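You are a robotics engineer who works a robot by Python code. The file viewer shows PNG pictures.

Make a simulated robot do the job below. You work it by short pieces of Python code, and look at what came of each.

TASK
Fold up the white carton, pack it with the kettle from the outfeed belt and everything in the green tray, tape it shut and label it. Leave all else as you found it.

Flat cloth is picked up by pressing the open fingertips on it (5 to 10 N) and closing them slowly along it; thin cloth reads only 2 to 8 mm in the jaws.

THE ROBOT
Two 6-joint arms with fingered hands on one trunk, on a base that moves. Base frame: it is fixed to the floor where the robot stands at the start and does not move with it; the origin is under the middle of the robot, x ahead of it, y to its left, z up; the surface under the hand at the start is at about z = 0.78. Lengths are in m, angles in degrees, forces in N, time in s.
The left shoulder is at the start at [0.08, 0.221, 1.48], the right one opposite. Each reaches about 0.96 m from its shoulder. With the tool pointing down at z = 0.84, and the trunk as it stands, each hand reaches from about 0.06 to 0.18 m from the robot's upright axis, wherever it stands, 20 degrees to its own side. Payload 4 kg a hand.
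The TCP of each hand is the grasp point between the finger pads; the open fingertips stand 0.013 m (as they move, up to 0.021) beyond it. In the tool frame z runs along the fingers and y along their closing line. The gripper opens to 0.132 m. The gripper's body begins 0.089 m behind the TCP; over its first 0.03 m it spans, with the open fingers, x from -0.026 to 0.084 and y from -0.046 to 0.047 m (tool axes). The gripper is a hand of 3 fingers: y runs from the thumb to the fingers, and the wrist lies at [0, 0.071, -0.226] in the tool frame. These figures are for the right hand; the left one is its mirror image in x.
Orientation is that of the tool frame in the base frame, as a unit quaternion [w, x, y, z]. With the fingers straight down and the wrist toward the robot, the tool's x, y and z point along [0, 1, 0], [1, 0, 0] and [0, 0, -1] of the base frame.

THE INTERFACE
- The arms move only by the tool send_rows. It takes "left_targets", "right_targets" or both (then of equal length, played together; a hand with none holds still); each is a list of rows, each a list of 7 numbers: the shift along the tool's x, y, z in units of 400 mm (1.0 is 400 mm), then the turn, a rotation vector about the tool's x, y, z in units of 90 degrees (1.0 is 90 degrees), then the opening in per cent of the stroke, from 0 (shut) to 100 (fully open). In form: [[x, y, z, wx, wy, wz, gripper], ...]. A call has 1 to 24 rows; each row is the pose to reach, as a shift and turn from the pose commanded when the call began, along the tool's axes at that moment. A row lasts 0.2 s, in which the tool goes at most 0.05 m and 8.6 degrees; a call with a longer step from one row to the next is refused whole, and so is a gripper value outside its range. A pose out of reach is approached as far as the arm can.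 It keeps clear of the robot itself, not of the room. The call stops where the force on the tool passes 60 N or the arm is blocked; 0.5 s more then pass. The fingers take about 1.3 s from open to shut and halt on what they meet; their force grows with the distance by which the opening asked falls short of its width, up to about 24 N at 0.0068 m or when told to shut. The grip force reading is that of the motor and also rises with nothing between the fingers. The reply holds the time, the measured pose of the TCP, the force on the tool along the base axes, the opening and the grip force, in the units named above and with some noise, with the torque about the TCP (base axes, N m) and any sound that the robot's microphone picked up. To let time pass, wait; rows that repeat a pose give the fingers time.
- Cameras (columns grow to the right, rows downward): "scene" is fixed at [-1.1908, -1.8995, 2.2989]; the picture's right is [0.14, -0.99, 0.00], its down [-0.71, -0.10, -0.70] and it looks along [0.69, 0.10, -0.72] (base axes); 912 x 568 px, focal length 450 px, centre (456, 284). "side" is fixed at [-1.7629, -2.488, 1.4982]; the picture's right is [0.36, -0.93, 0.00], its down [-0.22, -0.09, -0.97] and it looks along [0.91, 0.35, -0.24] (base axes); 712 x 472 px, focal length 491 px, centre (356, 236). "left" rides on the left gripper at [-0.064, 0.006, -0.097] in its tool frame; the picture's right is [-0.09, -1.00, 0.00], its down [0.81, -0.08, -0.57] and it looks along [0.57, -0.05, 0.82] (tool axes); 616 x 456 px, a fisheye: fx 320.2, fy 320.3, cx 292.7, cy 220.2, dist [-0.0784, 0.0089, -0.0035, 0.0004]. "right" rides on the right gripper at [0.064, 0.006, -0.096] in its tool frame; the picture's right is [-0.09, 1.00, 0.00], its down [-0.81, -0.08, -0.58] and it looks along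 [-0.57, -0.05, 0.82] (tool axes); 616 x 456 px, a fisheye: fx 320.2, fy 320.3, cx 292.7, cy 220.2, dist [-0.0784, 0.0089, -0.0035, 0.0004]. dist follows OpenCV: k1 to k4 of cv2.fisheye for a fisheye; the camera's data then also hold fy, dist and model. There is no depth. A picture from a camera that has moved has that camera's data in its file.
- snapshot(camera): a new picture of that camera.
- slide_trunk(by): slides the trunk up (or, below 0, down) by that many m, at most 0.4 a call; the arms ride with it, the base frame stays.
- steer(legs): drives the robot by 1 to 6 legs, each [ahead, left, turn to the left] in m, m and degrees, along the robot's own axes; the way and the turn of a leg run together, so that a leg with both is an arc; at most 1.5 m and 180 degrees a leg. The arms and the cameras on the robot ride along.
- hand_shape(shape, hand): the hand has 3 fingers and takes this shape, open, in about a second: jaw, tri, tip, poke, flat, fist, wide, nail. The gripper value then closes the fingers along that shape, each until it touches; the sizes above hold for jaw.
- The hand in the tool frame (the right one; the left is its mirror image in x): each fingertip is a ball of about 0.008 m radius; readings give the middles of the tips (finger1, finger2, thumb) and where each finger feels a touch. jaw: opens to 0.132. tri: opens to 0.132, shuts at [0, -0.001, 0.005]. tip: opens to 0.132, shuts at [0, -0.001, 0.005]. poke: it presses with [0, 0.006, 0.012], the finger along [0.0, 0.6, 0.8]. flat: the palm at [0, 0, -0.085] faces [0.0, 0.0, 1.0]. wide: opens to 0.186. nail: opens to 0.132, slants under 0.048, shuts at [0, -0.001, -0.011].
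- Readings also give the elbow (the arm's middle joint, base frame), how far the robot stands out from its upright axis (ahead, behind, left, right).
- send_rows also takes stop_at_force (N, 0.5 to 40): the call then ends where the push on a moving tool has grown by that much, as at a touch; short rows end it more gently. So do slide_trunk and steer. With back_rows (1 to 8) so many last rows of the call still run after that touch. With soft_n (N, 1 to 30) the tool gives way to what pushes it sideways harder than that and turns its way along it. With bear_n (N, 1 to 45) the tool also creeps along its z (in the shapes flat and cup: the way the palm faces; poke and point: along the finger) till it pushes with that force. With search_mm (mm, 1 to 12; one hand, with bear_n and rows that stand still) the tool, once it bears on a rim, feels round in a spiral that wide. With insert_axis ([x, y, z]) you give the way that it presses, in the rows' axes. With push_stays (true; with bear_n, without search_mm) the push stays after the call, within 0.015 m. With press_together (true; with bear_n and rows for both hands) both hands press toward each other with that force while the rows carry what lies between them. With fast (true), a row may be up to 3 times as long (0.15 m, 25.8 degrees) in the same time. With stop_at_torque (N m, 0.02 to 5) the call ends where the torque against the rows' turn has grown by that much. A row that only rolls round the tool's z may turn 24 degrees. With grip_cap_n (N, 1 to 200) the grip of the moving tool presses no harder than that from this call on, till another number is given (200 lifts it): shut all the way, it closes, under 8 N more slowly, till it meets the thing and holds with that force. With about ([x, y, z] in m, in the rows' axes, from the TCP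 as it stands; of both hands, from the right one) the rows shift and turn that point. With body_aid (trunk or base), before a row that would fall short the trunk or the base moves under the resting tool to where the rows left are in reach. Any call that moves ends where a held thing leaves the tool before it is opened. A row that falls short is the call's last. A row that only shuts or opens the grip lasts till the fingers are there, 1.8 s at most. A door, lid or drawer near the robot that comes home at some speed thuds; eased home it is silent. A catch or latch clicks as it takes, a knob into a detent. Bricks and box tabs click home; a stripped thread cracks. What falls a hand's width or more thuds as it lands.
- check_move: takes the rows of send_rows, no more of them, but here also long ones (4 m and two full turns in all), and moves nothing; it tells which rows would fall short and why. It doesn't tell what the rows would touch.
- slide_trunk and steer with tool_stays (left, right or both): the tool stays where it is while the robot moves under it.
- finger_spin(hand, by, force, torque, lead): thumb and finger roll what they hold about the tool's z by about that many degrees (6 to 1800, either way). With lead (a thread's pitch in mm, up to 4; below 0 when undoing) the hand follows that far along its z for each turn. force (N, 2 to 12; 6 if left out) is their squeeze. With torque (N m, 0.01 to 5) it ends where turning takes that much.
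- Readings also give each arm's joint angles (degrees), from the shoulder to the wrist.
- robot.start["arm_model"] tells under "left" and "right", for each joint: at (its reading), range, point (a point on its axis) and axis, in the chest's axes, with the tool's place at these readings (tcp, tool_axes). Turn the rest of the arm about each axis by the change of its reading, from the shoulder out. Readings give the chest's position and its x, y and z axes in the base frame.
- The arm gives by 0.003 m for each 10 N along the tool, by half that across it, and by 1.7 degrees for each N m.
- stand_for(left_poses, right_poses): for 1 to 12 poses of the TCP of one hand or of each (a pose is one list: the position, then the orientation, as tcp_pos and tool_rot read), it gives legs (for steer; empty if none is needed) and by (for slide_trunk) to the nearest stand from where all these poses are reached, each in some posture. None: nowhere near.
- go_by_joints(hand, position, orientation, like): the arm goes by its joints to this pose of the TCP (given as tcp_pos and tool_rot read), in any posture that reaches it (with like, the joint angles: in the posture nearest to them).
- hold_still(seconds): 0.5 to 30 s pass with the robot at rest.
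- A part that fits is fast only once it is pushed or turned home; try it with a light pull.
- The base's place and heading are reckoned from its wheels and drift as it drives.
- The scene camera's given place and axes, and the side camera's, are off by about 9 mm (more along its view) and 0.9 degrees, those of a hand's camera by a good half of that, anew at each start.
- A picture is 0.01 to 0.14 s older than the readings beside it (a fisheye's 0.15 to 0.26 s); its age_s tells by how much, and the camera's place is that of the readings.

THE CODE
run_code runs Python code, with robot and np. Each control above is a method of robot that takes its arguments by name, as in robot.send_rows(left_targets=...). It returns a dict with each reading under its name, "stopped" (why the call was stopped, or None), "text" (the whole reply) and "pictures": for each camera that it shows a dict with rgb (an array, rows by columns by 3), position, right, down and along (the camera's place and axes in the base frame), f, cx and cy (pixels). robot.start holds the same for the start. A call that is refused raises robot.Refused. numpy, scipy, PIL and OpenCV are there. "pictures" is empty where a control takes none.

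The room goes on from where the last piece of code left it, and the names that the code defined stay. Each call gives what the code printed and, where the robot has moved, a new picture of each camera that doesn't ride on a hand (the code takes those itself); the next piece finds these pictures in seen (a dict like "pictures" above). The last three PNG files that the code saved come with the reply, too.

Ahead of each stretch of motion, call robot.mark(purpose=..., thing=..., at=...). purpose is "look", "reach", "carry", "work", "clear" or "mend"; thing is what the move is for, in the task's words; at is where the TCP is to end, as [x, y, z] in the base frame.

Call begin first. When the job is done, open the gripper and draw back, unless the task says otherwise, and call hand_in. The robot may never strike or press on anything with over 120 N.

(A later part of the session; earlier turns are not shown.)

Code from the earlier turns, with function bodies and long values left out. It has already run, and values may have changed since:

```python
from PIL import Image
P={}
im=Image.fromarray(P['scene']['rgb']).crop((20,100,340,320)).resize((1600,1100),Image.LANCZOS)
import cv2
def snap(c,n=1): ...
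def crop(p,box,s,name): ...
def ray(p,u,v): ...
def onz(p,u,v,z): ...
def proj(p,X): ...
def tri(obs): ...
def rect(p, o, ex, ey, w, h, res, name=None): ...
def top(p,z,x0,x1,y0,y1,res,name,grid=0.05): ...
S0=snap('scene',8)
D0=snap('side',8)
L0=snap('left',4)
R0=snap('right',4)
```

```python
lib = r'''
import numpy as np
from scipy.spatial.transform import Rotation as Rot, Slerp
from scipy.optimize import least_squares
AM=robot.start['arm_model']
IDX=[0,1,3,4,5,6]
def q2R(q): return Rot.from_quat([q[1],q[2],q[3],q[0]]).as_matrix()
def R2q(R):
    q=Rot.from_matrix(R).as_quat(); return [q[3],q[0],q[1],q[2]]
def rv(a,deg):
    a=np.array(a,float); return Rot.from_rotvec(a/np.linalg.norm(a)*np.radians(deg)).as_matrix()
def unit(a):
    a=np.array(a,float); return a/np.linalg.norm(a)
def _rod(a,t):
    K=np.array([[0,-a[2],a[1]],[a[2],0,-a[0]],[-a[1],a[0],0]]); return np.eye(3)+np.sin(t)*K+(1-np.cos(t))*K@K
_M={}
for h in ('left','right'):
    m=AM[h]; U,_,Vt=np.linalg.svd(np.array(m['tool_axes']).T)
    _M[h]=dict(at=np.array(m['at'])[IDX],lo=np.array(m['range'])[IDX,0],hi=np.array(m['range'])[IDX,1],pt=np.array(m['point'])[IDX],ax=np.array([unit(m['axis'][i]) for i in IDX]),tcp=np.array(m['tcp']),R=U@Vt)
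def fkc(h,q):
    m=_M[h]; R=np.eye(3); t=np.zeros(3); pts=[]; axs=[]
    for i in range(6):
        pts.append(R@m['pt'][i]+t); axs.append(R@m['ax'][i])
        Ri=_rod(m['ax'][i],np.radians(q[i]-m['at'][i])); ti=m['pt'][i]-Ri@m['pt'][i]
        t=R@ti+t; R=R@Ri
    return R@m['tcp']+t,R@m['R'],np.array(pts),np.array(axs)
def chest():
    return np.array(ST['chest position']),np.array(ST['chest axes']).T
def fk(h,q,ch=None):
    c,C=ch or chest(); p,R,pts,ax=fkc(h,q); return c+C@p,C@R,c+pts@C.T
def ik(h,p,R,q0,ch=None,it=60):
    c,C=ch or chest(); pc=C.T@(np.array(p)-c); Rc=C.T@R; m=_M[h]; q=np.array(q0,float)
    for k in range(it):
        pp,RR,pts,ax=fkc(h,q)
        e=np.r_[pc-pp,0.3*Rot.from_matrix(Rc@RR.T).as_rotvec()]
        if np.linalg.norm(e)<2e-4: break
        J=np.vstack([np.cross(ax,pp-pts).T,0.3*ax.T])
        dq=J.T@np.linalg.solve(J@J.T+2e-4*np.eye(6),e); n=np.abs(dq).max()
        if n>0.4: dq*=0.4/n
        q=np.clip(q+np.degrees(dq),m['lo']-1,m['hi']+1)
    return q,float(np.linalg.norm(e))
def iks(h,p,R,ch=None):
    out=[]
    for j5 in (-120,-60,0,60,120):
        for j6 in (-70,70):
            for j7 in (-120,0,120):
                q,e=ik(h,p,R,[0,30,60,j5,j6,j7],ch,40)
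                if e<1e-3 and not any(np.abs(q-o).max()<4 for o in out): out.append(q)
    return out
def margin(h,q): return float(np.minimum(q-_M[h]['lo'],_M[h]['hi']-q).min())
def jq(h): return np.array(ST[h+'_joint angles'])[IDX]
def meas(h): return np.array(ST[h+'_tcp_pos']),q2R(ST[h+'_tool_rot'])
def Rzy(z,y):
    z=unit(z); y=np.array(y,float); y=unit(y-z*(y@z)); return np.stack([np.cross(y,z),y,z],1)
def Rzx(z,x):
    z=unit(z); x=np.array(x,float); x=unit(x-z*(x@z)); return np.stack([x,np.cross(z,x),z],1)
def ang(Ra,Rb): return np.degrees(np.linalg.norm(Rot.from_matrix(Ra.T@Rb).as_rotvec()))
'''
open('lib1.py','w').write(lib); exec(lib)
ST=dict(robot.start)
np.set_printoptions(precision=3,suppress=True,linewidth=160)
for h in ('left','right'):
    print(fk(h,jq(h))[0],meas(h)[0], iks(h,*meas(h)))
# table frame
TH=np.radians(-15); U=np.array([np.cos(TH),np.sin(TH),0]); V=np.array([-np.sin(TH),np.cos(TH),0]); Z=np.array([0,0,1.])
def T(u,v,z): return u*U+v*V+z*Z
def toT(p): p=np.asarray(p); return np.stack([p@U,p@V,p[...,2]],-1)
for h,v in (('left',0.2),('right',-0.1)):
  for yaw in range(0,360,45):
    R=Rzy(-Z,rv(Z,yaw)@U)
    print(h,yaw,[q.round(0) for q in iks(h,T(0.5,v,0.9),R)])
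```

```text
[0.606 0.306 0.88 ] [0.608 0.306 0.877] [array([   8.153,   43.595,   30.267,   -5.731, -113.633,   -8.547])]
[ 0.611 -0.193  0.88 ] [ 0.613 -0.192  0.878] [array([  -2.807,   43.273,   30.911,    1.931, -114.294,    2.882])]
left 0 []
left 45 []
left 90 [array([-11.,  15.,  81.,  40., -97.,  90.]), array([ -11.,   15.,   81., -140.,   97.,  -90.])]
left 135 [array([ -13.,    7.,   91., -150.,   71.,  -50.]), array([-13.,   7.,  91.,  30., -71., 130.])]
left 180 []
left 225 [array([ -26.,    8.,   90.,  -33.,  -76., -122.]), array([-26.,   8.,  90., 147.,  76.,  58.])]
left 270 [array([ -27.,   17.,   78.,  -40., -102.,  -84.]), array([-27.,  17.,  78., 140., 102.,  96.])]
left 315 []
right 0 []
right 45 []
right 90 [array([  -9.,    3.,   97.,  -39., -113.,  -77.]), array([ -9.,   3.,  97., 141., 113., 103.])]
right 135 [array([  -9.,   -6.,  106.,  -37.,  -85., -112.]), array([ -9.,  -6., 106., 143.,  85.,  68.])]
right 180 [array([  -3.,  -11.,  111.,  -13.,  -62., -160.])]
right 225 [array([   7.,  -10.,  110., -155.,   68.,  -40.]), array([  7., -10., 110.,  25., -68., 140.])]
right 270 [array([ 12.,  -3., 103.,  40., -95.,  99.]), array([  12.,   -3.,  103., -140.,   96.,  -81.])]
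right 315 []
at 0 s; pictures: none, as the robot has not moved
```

```python
lib2 = r'''
CMD={}; GR={}; LOG=[]
def sync(h=None):
    for k in ([h] if h else ['left','right']): CMD[k]=meas(k)
def upd(r):
    for k,v in r.items():
        if k not in ('pictures',): ST[k]=v
    return r
def show(r=None,hands=('left','right')):
    r=r or ST
    print('t',r['t'],'stopped:',r['stopped'])
    for h in hands:
        print(' ',h,'T',toT(np.array(r[h+'_tcp_pos'])).round(4),'F(T)',toT(np.array(r[h+'_force'])).round(1),'tq',toT(np.array(r[h+'_torque'])).round(2),'w',r[h+'_grip_width'],'gf',r[h+'_grip_force'],'q',jq(h).round(0),'err',(toT(meas(h)[0]-CMD[h][0])*1000).round(1),round(ang(meas(h)[1],CMD[h][1]),1))
    for l in r['text'].split('\n'):
        k=l.split(':')[0]
        if not any(k.endswith(s) for s in ('tcp_pos','tool_rot','_force','_torque','grip_width','_shape','_fingertips','joint angles','_elbow','chest position','chest axes','stands out','heading','(down, up)')) and k!='t': print('   |',l)
def dense(h,wps,blend=0.04,start=None):
    # wps: list of (p,R,g) ; None keeps
    p0,R0,g0=start or (CMD[h][0],CMD[h][1],GR[h])
    Ps=[np.array(p0,float)];Rs=[R0];Gs=[g0]
    for w in wps:
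        w=list(w)+[None]*(3-len(w))
        Ps.append(Ps[-1] if w[0] is None else np.array(w[0],float)); Rs.append(Rs[-1] if w[1] is None else w[1]); Gs.append(Gs[-1] if w[2] is None else w[2])
    return Ps,Rs,Gs
def plan(paths,step=0.04,rstep=7.5,blend=0.03,ease=True,gstep=30):
    # paths: {hand:[wps]} equal counts; returns {hand:[(p,R,g)]}
    D={h:dense(h,w) for h,w in paths.items()}
    n=len(next(iter(paths.values())))
    L=np.zeros(n)
    for h,(Ps,Rs,Gs) in D.items():
        for i in range(n):
            L[i]=max(L[i],np.linalg.norm(Ps[i+1]-Ps[i])/step,ang(Rs[i],Rs[i+1])/rstep,abs(Gs[i+1]-Gs[i])/gstep,1e-3)
    S=np.r_[0,np.cumsum(L)]; tot=S[-1]
    b=blend/step
    if ease and tot>1.5:
        ra=min(1.5,tot/2); Tt=tot+ra; N=int(np.ceil(Tt)); t=np.arange(1,N+1)*Tt/N
        s=np.where(t<ra,t*t/(2*ra),np.where(t>Tt-ra,tot-(Tt-t)**2/(2*ra),t-ra/2))
    else:
        N=max(1,int(np.ceil(tot-1e-6))); s=np.arange(1,N+1)*tot/N
    out={}
    for h,(Ps,Rs,Gs) in D.items():
        Ps=np.array(Ps); sl=Slerp(S,Rot.from_matrix(np.array(Rs))); rows=[]
        for si in s:
            si=min(max(si,0),tot); w=min(b,si,tot-si); ss=np.clip(si+np.linspace(-w,w,9),0,tot)
            p=np.array([np.interp(ss,S,Ps[:,k]).mean() for k in range(3)])
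            R=sl(ss).mean().as_matrix()
            rows.append((p,R,float(np.interp(si,S,Gs))))
        out[h]=rows
    return out
def chk(pl,verbose=True,q0=None,ch=None):
    ok=True; res={}
    for h,rows in pl.items():
        q=jq(h) if not q0 else q0[h]; worst=0; mm=999; jump=0; qs=[]
        for i,(p,R,g) in enumerate(rows):
            qn,e=ik(h,p,R,q,ch); jump=max(jump,np.abs(qn-q).max()); q=qn; qs.append(q); mm=min(mm,margin(h,q))
            if e>worst: worst=e; wi=i
        if verbose: print(' chk',h,len(rows),'rows err %.4f'%worst,('at %d'%wi if worst>0.002 else ''),'margin %.0f jump %.0f'%(mm,jump),'end',q.round(0))
        ok&=worst<0.004; res[h]=qs
    chk.qs=res
    return ok
def torows(h,rows):
    p0,R0=CMD[h]
    return [[*(R0.T@(p-p0)/0.4),*(np.degrees(Rot.from_matrix(R0.T@R).as_rotvec())/90),float(np.clip(g,0,100))] for p,R,g in rows]
def play(pl,force=False,quiet=False,**kw):
    if not chk(pl,not quiet) and not force: raise RuntimeError('ik')
    n=len(next(iter(pl.values()))); k=int(np.ceil(n/24)); cuts=[int(round(i*n/k)) for i in range(k+1)]
    for a,b in zip(cuts[:-1],cuts[1:]):
        args={h+'_targets':[[float(x) for x in r] for r in torows(h,rows[a:b])] for h,rows in pl.items()}
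        r=upd(robot.send_rows(**args,**kw)); LOG.append((r['t'],r['text']))
        for h,rows in pl.items():
            CMD[h]=(rows[b-1][0],rows[b-1][1]); GR[h]=rows[b-1][2]
            if r['stopped'] or any(x in kw for x in ('bear_n','soft_n')): sync(h)
        if r['stopped']: break
    if not quiet or r['stopped']: show(r,tuple(pl))
    return r
def go(left=None,right=None,step=0.04,rstep=7.5,blend=0.03,ease=True,gstep=30,hold=0,dry=False,**kw):
    paths={h:w for h,w in (('left',left),('right',right)) if w is not None}
    pl=plan(paths,step,rstep,blend,ease,gstep)
    for h in pl: pl[h]+= [pl[h][-1]]*hold
    if dry: chk(pl); return pl
    return play(pl,**kw)
def mark(purpose,thing,at): robot.mark(purpose=purpose,thing=thing,at=[float(x) for x in at])
CAMO={'right':np.array([0.064,0.006,-0.096]),'left':np.array([-0.064,0.006,-0.097])}
'''
open('lib2.py','w').write(lib2); exec(lib2)
sync(); GR.update(left=100,right=100)
z=unit(U*np.cos(np.radians(48))-Z*np.sin(np.radians(48)))
Rl=Rzy(z,V); pl_=T(0.46,0.07,1.08)-Rl@CAMO['right']
print(toT(pl_))
p=go(right=[(pl_,Rl)],dry=True)
for (a,R,g),q in zip(p['right'],chk.qs['right']): print(toT(a),toT(a+R@[0,0.075,0.01]),q.round(0))
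```

```text
[0.572 0.064 1.051]
 chk right 13 rows err 0.0732 at 4 margin -1 jump 11 end [ -34.   10.  103.  -60. -111.  -50.]
[ 0.639 -0.024  0.883] [ 0.711 -0.002  0.873] [  -4.   41.   36.    0. -116.    2.]
[ 0.634 -0.017  0.896] [0.704 0.012 0.89 ] [  -6.   36.   47.   -5. -116.   -1.]
[ 0.628 -0.009  0.911] [0.694 0.027 0.907] [  -9.   33.   57.  -11. -116.   -5.]
[ 0.622 -0.001  0.927] [0.684 0.042 0.924] [ -12.   30.   64.  -17. -116.  -10.]
[0.616 0.007 0.942] [0.673 0.056 0.941] [ -15.   27.   71.  -23. -116.  -15.]
[0.61  0.015 0.957] [0.661 0.07  0.957] [ -18.   24.   77.  -29. -116.  -21.]
[0.604 0.023 0.972] [0.649 0.083 0.972] [ -21.   22.   82.  -35. -116.  -26.]
[0.597 0.031 0.987] [0.636 0.096 0.987] [ -24.   20.   86.  -41. -116.  -31.]
[0.591 0.038 1.002] [0.623 0.107 1.001] [ -26.   17.   91.  -46. -116.  -36.]
[0.585 0.046 1.018] [0.609 0.118 1.015] [ -29.   15.   95.  -51. -116.  -41.]
[0.579 0.054 1.033] [0.596 0.128 1.028] [ -31.   13.   98.  -56. -116.  -45.]
[0.574 0.061 1.047] [0.583 0.136 1.04 ] [ -33.   11.  102.  -59. -113.  -49.]
[0.572 0.064 1.051] [0.578 0.139 1.044] [ -34.   10.  103.  -60. -111.  -50.]
at 0 s; pictures: none, as the robot has not moved
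```

```python
lib3 = r'''
def jpath(h,q1,g=None,q0=None,n=12,goal=None,start=None):
    # waypoints along a joint-space line, model error blended out
    q0=jq(h) if q0 is None else q0
    p0,R0=start or CMD[h]
    pa,Ra,_=fk(h,q0); pb,Rb,_=fk(h,q1)
    d0=p0-pa; r0=Rot.from_matrix(R0@Ra.T).as_rotvec()
    d1=np.zeros(3) if goal is None else goal[0]-pb; r1=np.zeros(3) if goal is None else Rot.from_matrix(goal[1]@Rb.T).as_rotvec()
    out=[]
    for s in np.arange(1,n+1)/n:
        p,R,_=fk(h,q0+(q1-q0)*s)
        out.append((p+d0*(1-s)+d1*s,Rot.from_rotvec(r0*(1-s)+r1*s).as_matrix()@R,None if g is None else GR[h]+(g-GR[h])*s))
    return out
def tips(h,p,R,g=100):
    w=0.008+0.066*g/100
    return [p+R@np.array(a) for a in ([0,w,0.005],[0,-w,0.005])]
def plist(pl):
    for h in pl:
        for (a,R,g),q in zip(pl[h],chk.qs[h]):
            f,t=tips(h,a,R,g); print(h[0],toT(a),'f',toT(f),'th',toT(t),'g%.0f'%g,q.round(0))
'''
open('lib3.py','w').write(lib3); exec(lib3)
z=unit(rv(Z,10)@U*np.cos(np.radians(45))-Z*np.sin(np.radians(45)))
Rl=Rzy(z,rv(Z,10)@V); pl_=T(0.48,0.03,1.05)-Rl@CAMO['right']
s=iks('right',pl_,Rl); print(toT(pl_),s)
q1=[q for q in s if q[4]<0][0]
w=jpath('right',q1,goal=(pl_,Rl))
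p=go(right=w,dry=True); plist(p)
```

```text
[0.592 0.044 1.027] [array([-29.066,   4.141, 105.36 , -57.128, -95.579, -52.363]), array([-29.075,   4.132, 105.391, 122.878,  95.607, 127.622])]
 chk right 15 rows err 0.0000  margin 1 jump 6 end [-29.   4. 105. -57. -96. -52.]
r [ 0.643 -0.024  0.877] f [ 0.714 -0.002  0.873] th [ 0.572 -0.045  0.87 ] g100 [  -3.   42.   33.    1. -114.    2.]
r [ 0.647 -0.016  0.875] f [0.716 0.012 0.875] th [ 0.579 -0.044  0.864] g100 [  -5.   39.   38.   -3. -113.   -2.]
r [ 0.651 -0.008  0.875] f [0.716 0.027 0.88 ] th [ 0.587 -0.043  0.86 ] g100 [  -7.   37.   44.   -7. -112.   -6.]
r [0.654 0.    0.877] f [0.714 0.042 0.885] th [ 0.595 -0.041  0.858] g100 [  -9.   34.   49.  -11. -111.   -9.]
r [0.655 0.009 0.881] f [0.71  0.057 0.893] th [ 0.602 -0.039  0.86 ] g100 [ -11.   31.   55.  -16. -110.  -13.]
r [0.655 0.017 0.887] f [0.704 0.07  0.901] th [ 0.609 -0.037  0.864] g100 [ -12.   28.   60.  -20. -108.  -17.]
r [0.653 0.024 0.896] f [0.696 0.083 0.911] th [ 0.614 -0.034  0.872] g100 [ -14.   25.   65.  -24. -107.  -21.]
r [0.65  0.031 0.907] f [0.685 0.094 0.923] th [ 0.619 -0.032  0.883] g100 [ -16.   23.   71.  -28. -105.  -25.]
r [0.645 0.037 0.921] f [0.672 0.104 0.936] th [ 0.622 -0.03   0.897] g100 [ -18.   20.   76.  -33. -104.  -30.]
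r [0.638 0.041 0.936] f [0.658 0.112 0.95 ] th [ 0.624 -0.028  0.914] g100 [ -20.   17.   81.  -37. -103.  -34.]
r [0.63  0.045 0.954] f [0.642 0.117 0.965] th [ 0.624 -0.027  0.935] g100 [ -22.   14.   87.  -42. -101.  -38.]
r [0.62  0.047 0.974] f [0.625 0.12  0.982] th [ 0.621 -0.026  0.959] g100 [-24.  11.  93. -47. -99. -42.]
r [0.608 0.046 0.997] f [0.607 0.121 1.   ] th [ 0.617 -0.026  0.987] g100 [-26.   8.  98. -51. -98. -47.]
r [0.597 0.045 1.019] f [0.589 0.118 1.017] th [ 0.611 -0.028  1.014] g100 [-28.   5. 104. -56. -96. -51.]
r [0.592 0.044 1.027] f [0.583 0.117 1.024] th [ 0.609 -0.029  1.024] g100 [-29.   4. 105. -57. -96. -52.]
at 0 s; pictures: none, as the robot has not moved
```

```python
mark('look','instruction card for the white carton',pl_)
r=go(right=w)
R1=snap('right',4)
Image.fromarray(R1['rgb']).rotate(180).resize((1540,1140),Image.BICUBIC).save('a.png')
tilt=np.radians(25); up=U*np.sin(tilt)+Z*np.cos(tilt)
_=rect(R1,T(0.72,0.34,0.78)+up*0.38,-V,-up,0.54,0.40,0.0004,'b.png')
```

```text
chk right 15 rows err 0.0000  margin 1 jump 6 end [-29.   4. 105. -57. -96. -52.]
t 4.2 stopped: None
  right T [0.59  0.042 1.029] F(T) [ 0.2  0.6 -0.5] tq [-0.04 -0.    0.01] w 0.1318 gf 0.1 q [-29.   4. 106. -57. -96. -52.] err [-2.7 -1.5  1.5] 0.3
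   | right joints allow a turn about the tool's z of: [230.0, -100.0]
at 4 s; pictures: scene, side, a.png, b.png
```

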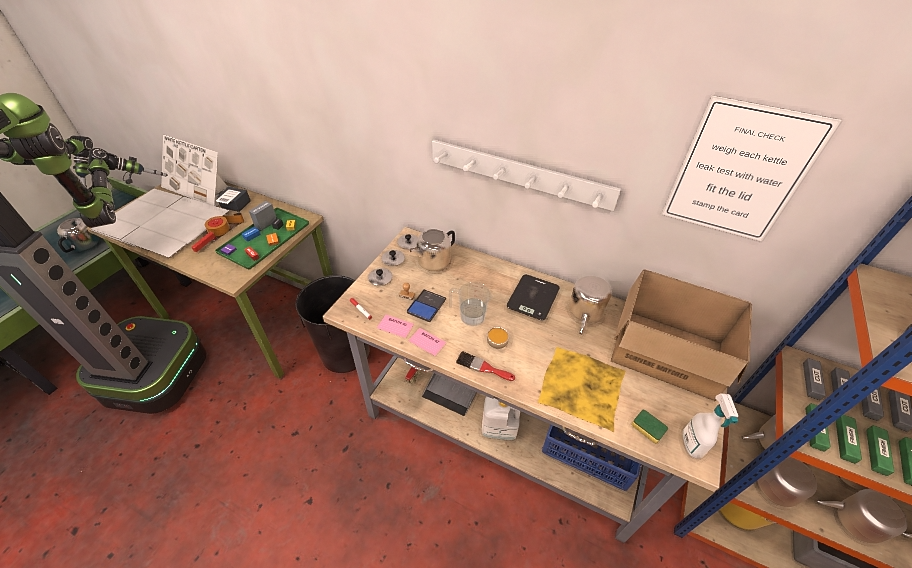

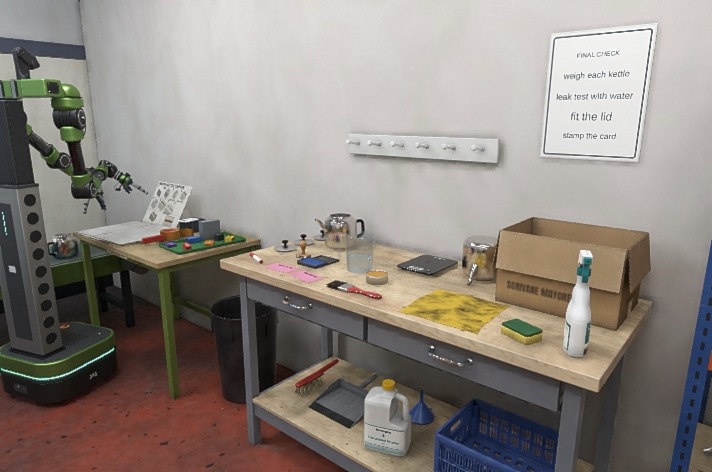

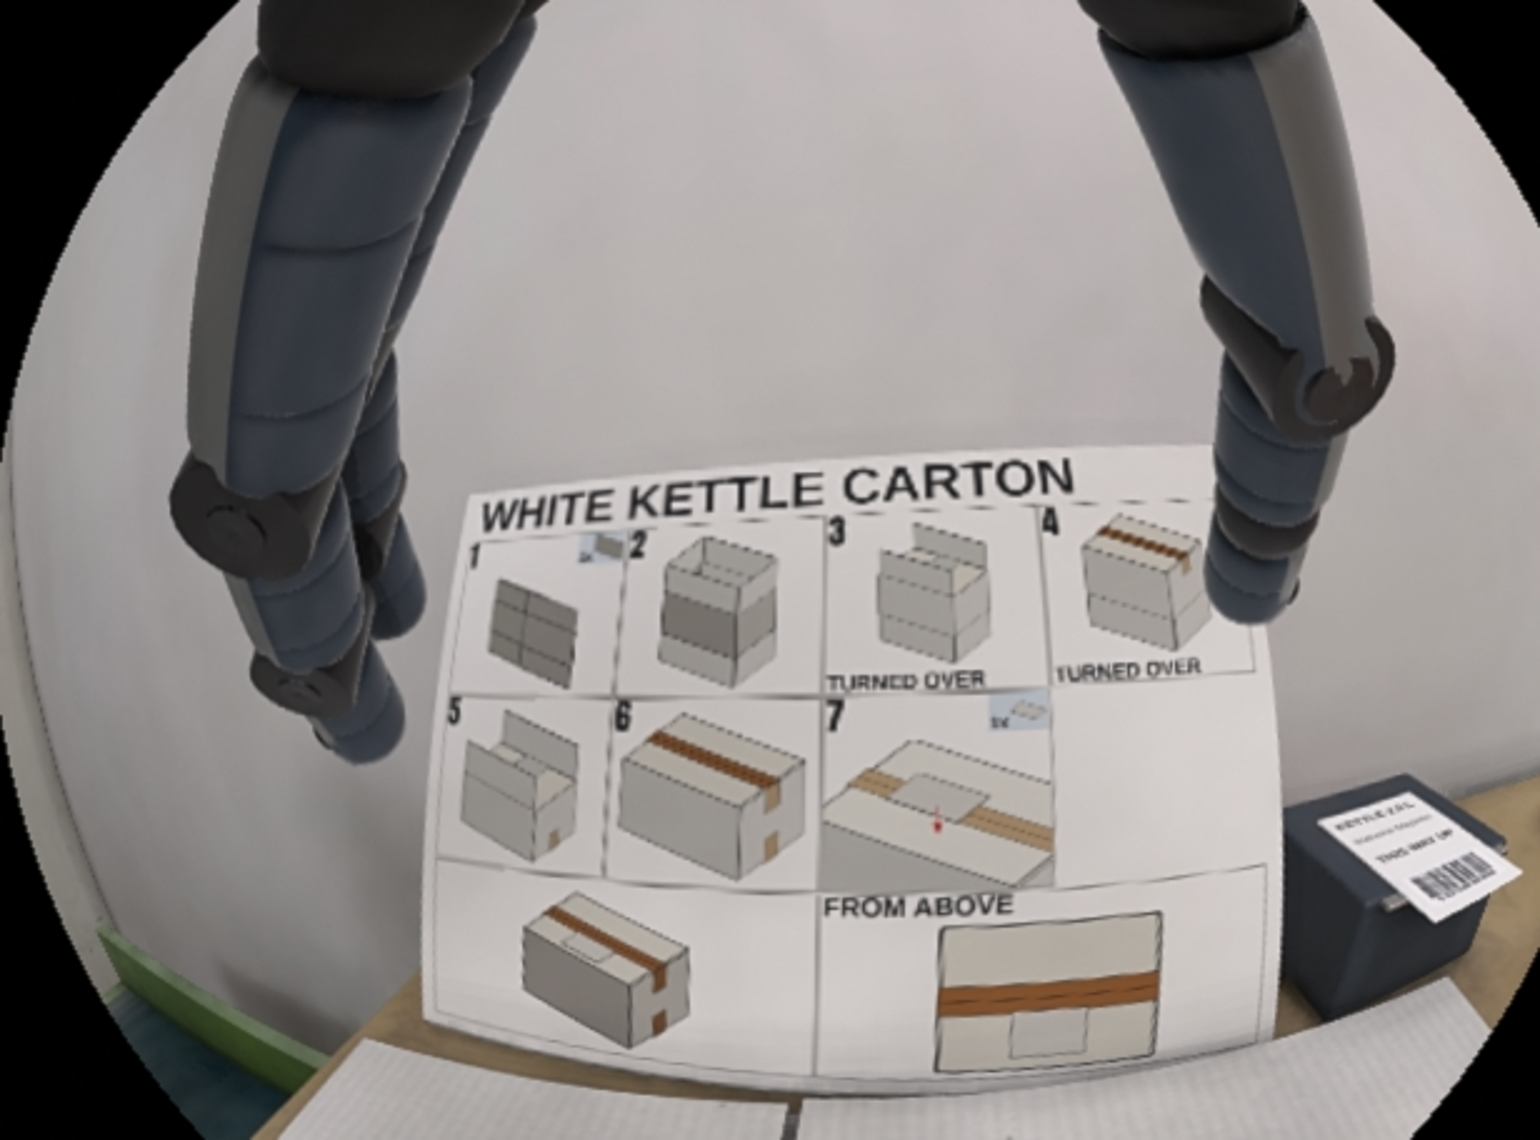

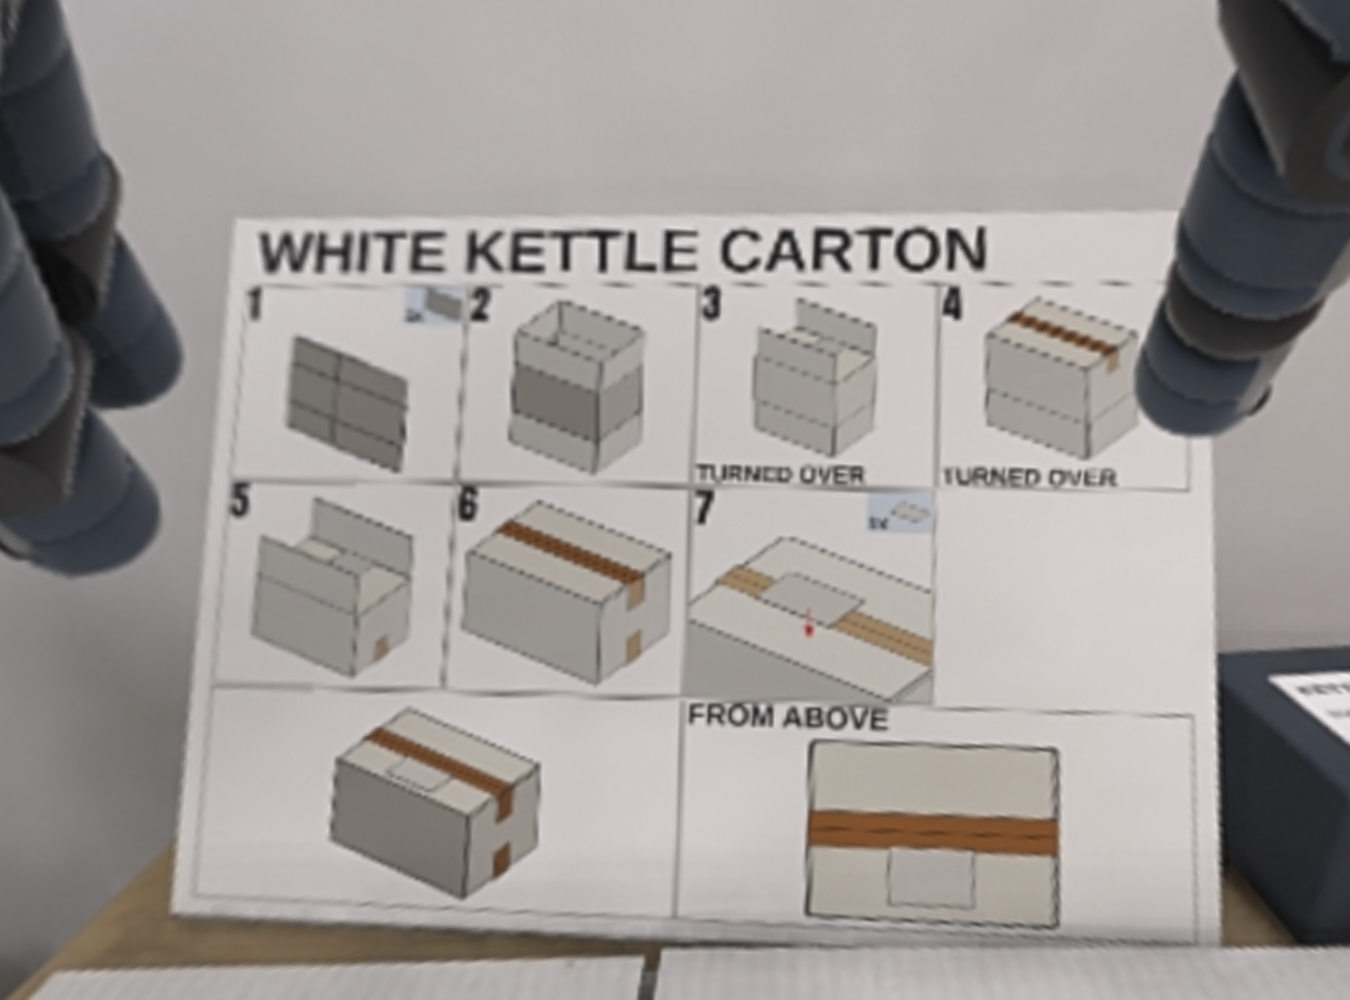

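```python
sync('right')
def zoom(p,box,s,name=None,pts=None,gain=1.0,tick=10):
    x0,y0,x1,y1=box
    a=np.clip(p['rgb'].astype(np.float32)*gain,0,255).astype(np.uint8)
    M=np.array([[s,0,-x0*s],[0,s,-y0*s]],float)
    im=cv2.warpAffine(a,M,(int((x1-x0)*s),int((y1-y0)*s)),flags=cv2.INTER_CUBIC)
    for x in range(int(np.ceil(x0/tick)*tick),int(x1),tick):
        c=int((x-x0)*s); cv2.line(im,(c,0),(c,6),(255,0,0),1); cv2.putText(im,str(x),(c-12,18),0,0.4,(255,0,0),1)
    for y in range(int(np.ceil(y0/tick)*tick),int(y1),tick):
        c=int((y-y0)*s); cv2.line(im,(0,c),(6,c),(255,0,0),1); cv2.putText(im,str(y),(8,c+4),0,0.4,(255,0,0),1)
    if pts is not None:
        for L in pts:
            L=np.atleast_2d(L)
            if len(L)==1:
                q=(proj(p,L[0])-[x0,y0])*s; cv2.drawMarker(im,(int(q[0]),int(q[1])),(0,255,255),cv2.MARKER_CROSS,9,1)
            else:
                for a_,b_ in zip(L[:-1],L[1:]):
                    q=(proj(p,np.linspace(a_,b_,20))-[x0,y0])*s; cv2.polylines(im,[np.round(q*16).astype(np.int32)],False,(0,255,255),1,cv2.LINE_AA,4)
    if name: Image.fromarray(im).save(name)
    return im
S1=snap('scene',10); D1=snap('side',10)
zoom(S1,(80,125,330,305),6,'a.png',tick=20)
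zoom(D1,(40,170,270,280),7,'b.png',tick=20)
_=zoom(R0,(100,290,480,456),4,'c.png',tick=20,gain=1.3)
```

```text
at 4 s; pictures: a.png, b.png, c.png
```

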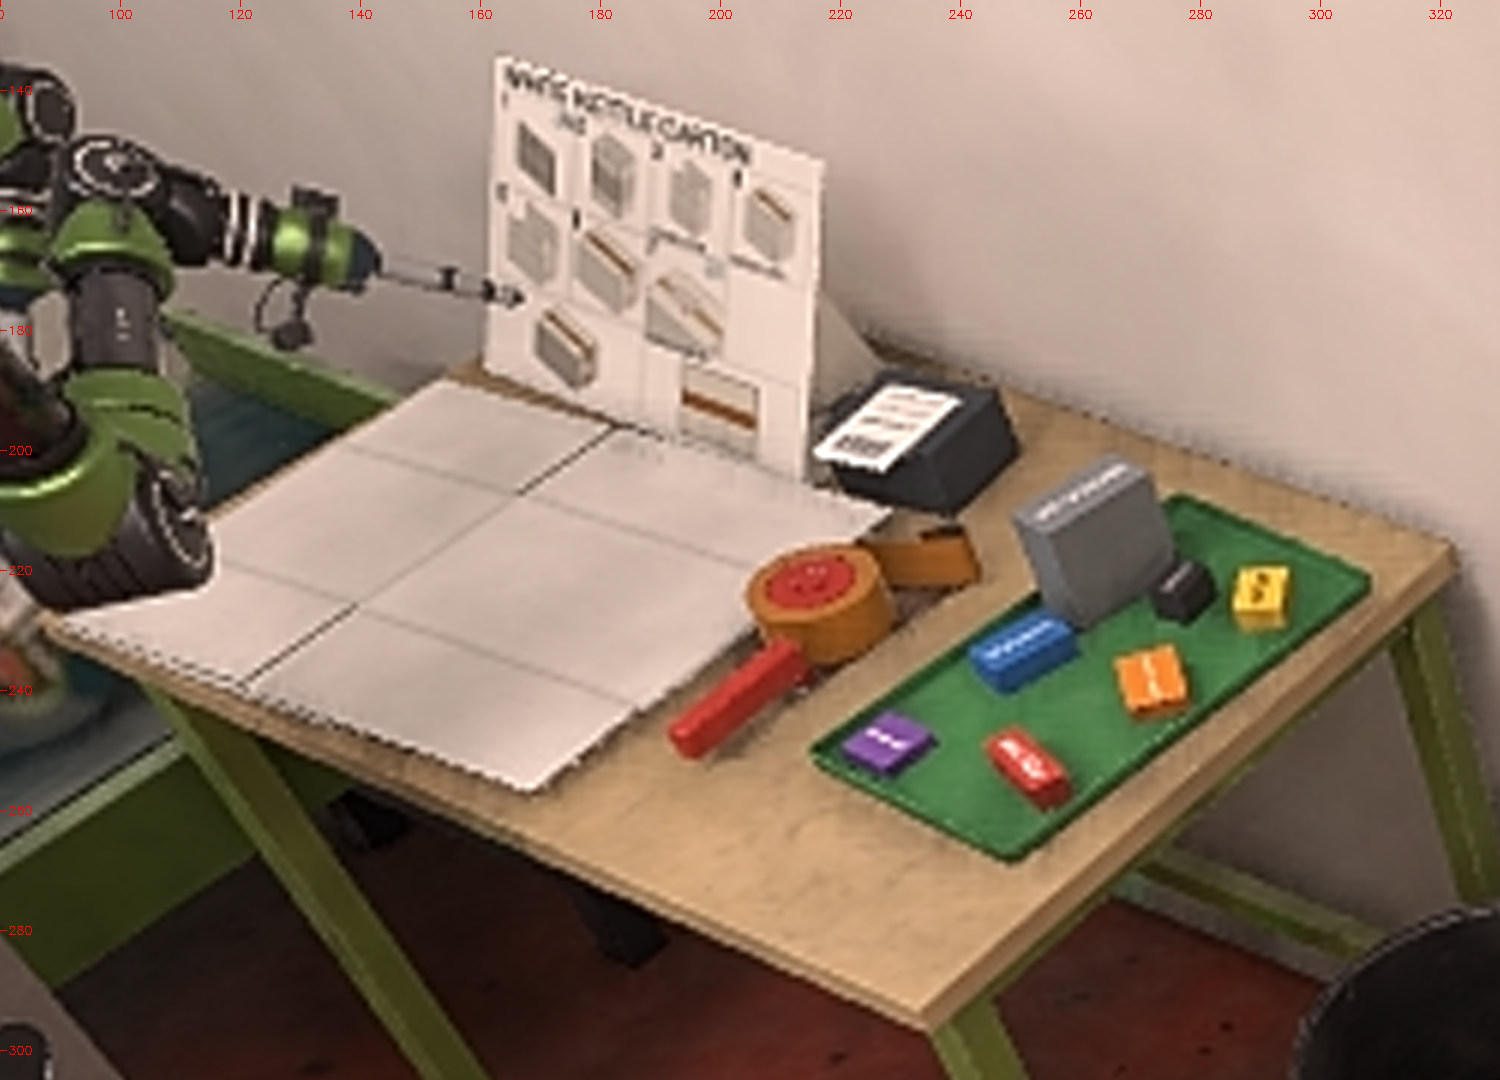

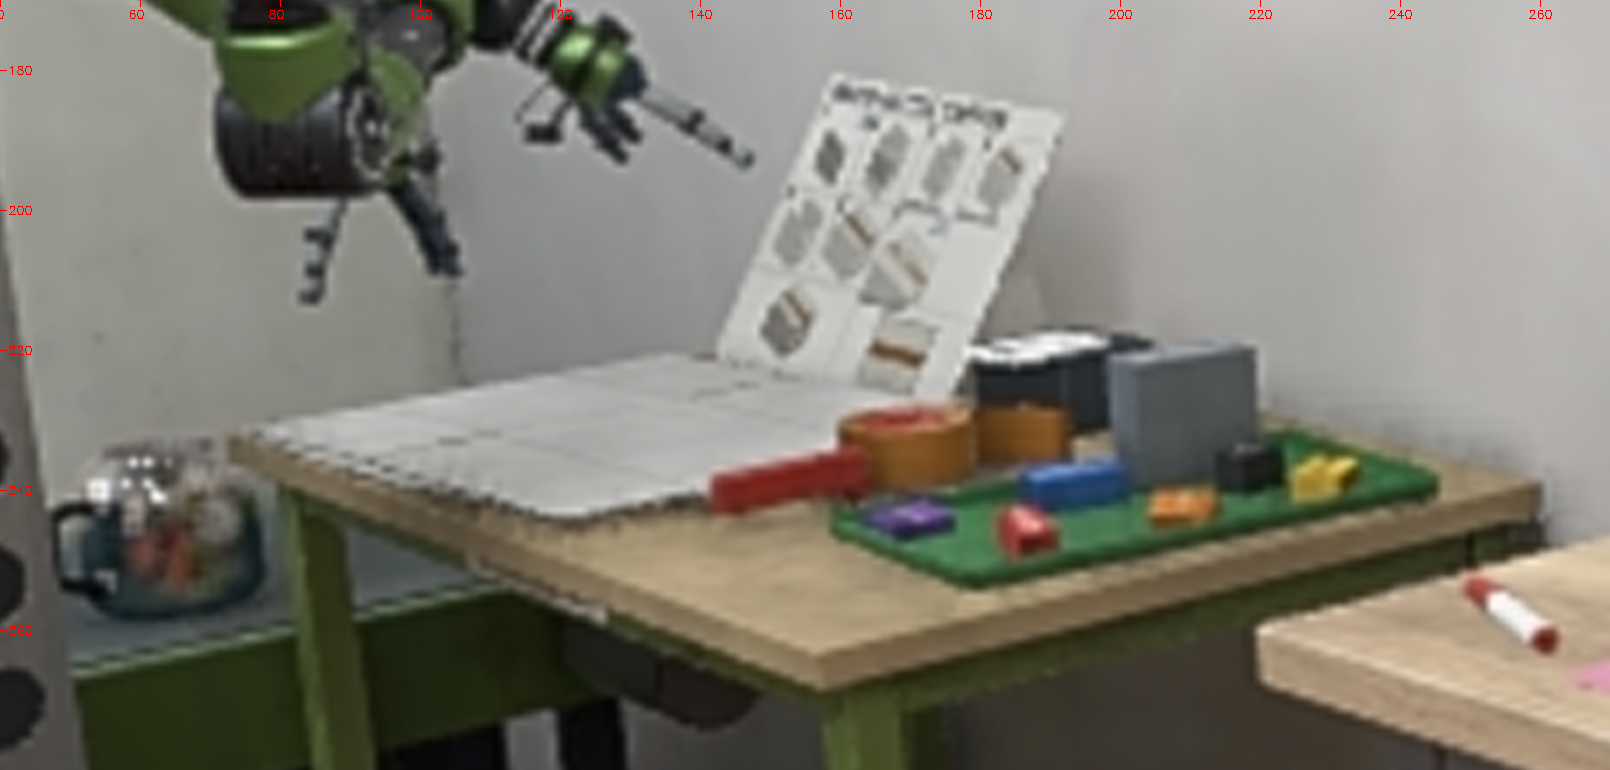

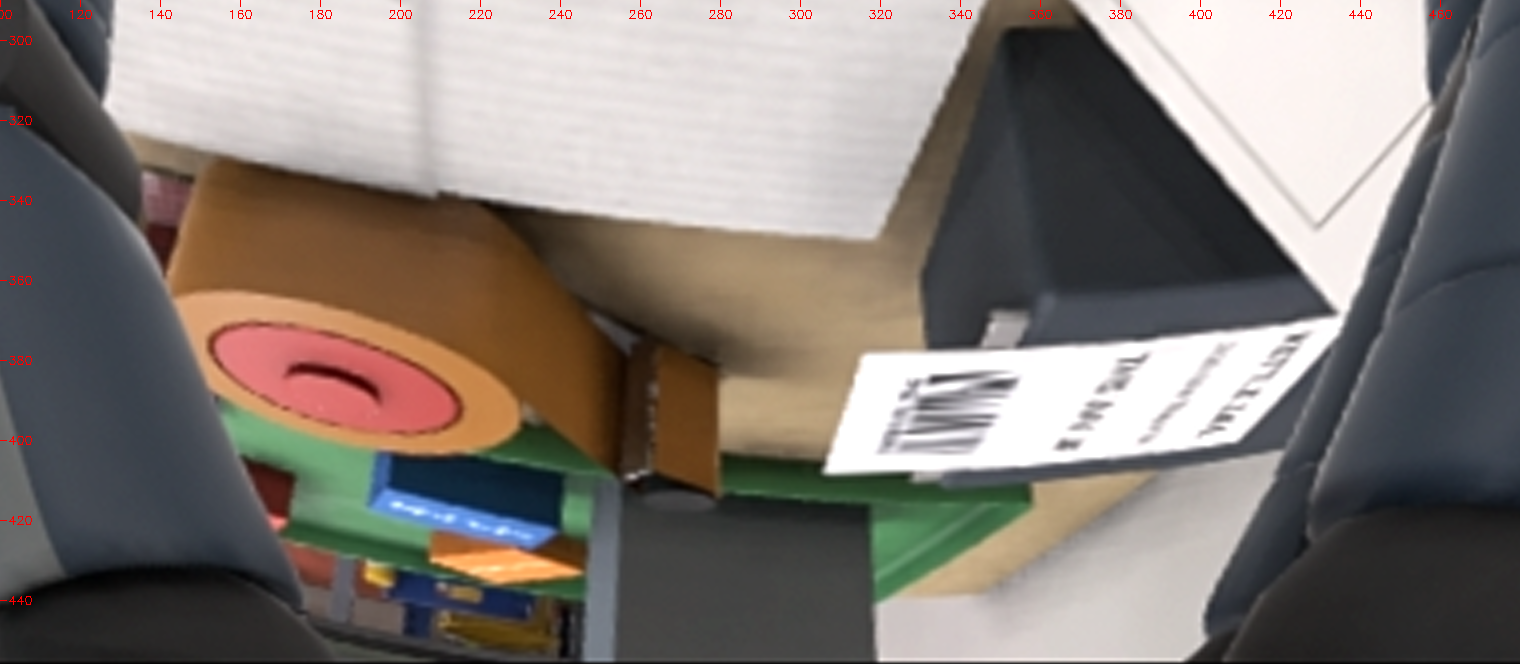

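```python
def tipsW(r,h):
    p=np.array(r[h+'_tcp_pos']);R=q2R(r[h+'_tool_rot']); return [p+R@np.array(t) for t in r[h+'_fingertips']]
def circ(p,im,box,s,X,rad):
    d=unit(np.array(X)-p['position']); a=unit(np.cross(d,[0.3,0.2,1])); b=np.cross(d,a)
    pts=np.array([X+rad*(np.cos(t)*a+np.sin(t)*b) for t in np.linspace(0,2*np.pi,30)])
    q=(proj(p,pts)-box[:2])*s; cv2.polylines(im,[np.round(q).astype(np.int32)],True,(0,255,255),1,cv2.LINE_AA)
for p,rr,h,nm in ((R0,robot.start,'right','a.png'),(L0,robot.start,'left','b.png'),(R1,ST,'right','c.png')):
    box=np.array([0,0,616,456]); im=zoom(p,box,2.5,tick=50,gain=1.3)
    for X in tipsW(rr,h): circ(p,im,box,2.5,X,0.008)
    Image.fromarray(im).save(nm)
ST1=dict(ST)
```

```text
at 4 s; pictures: a.png, b.png, c.png
```

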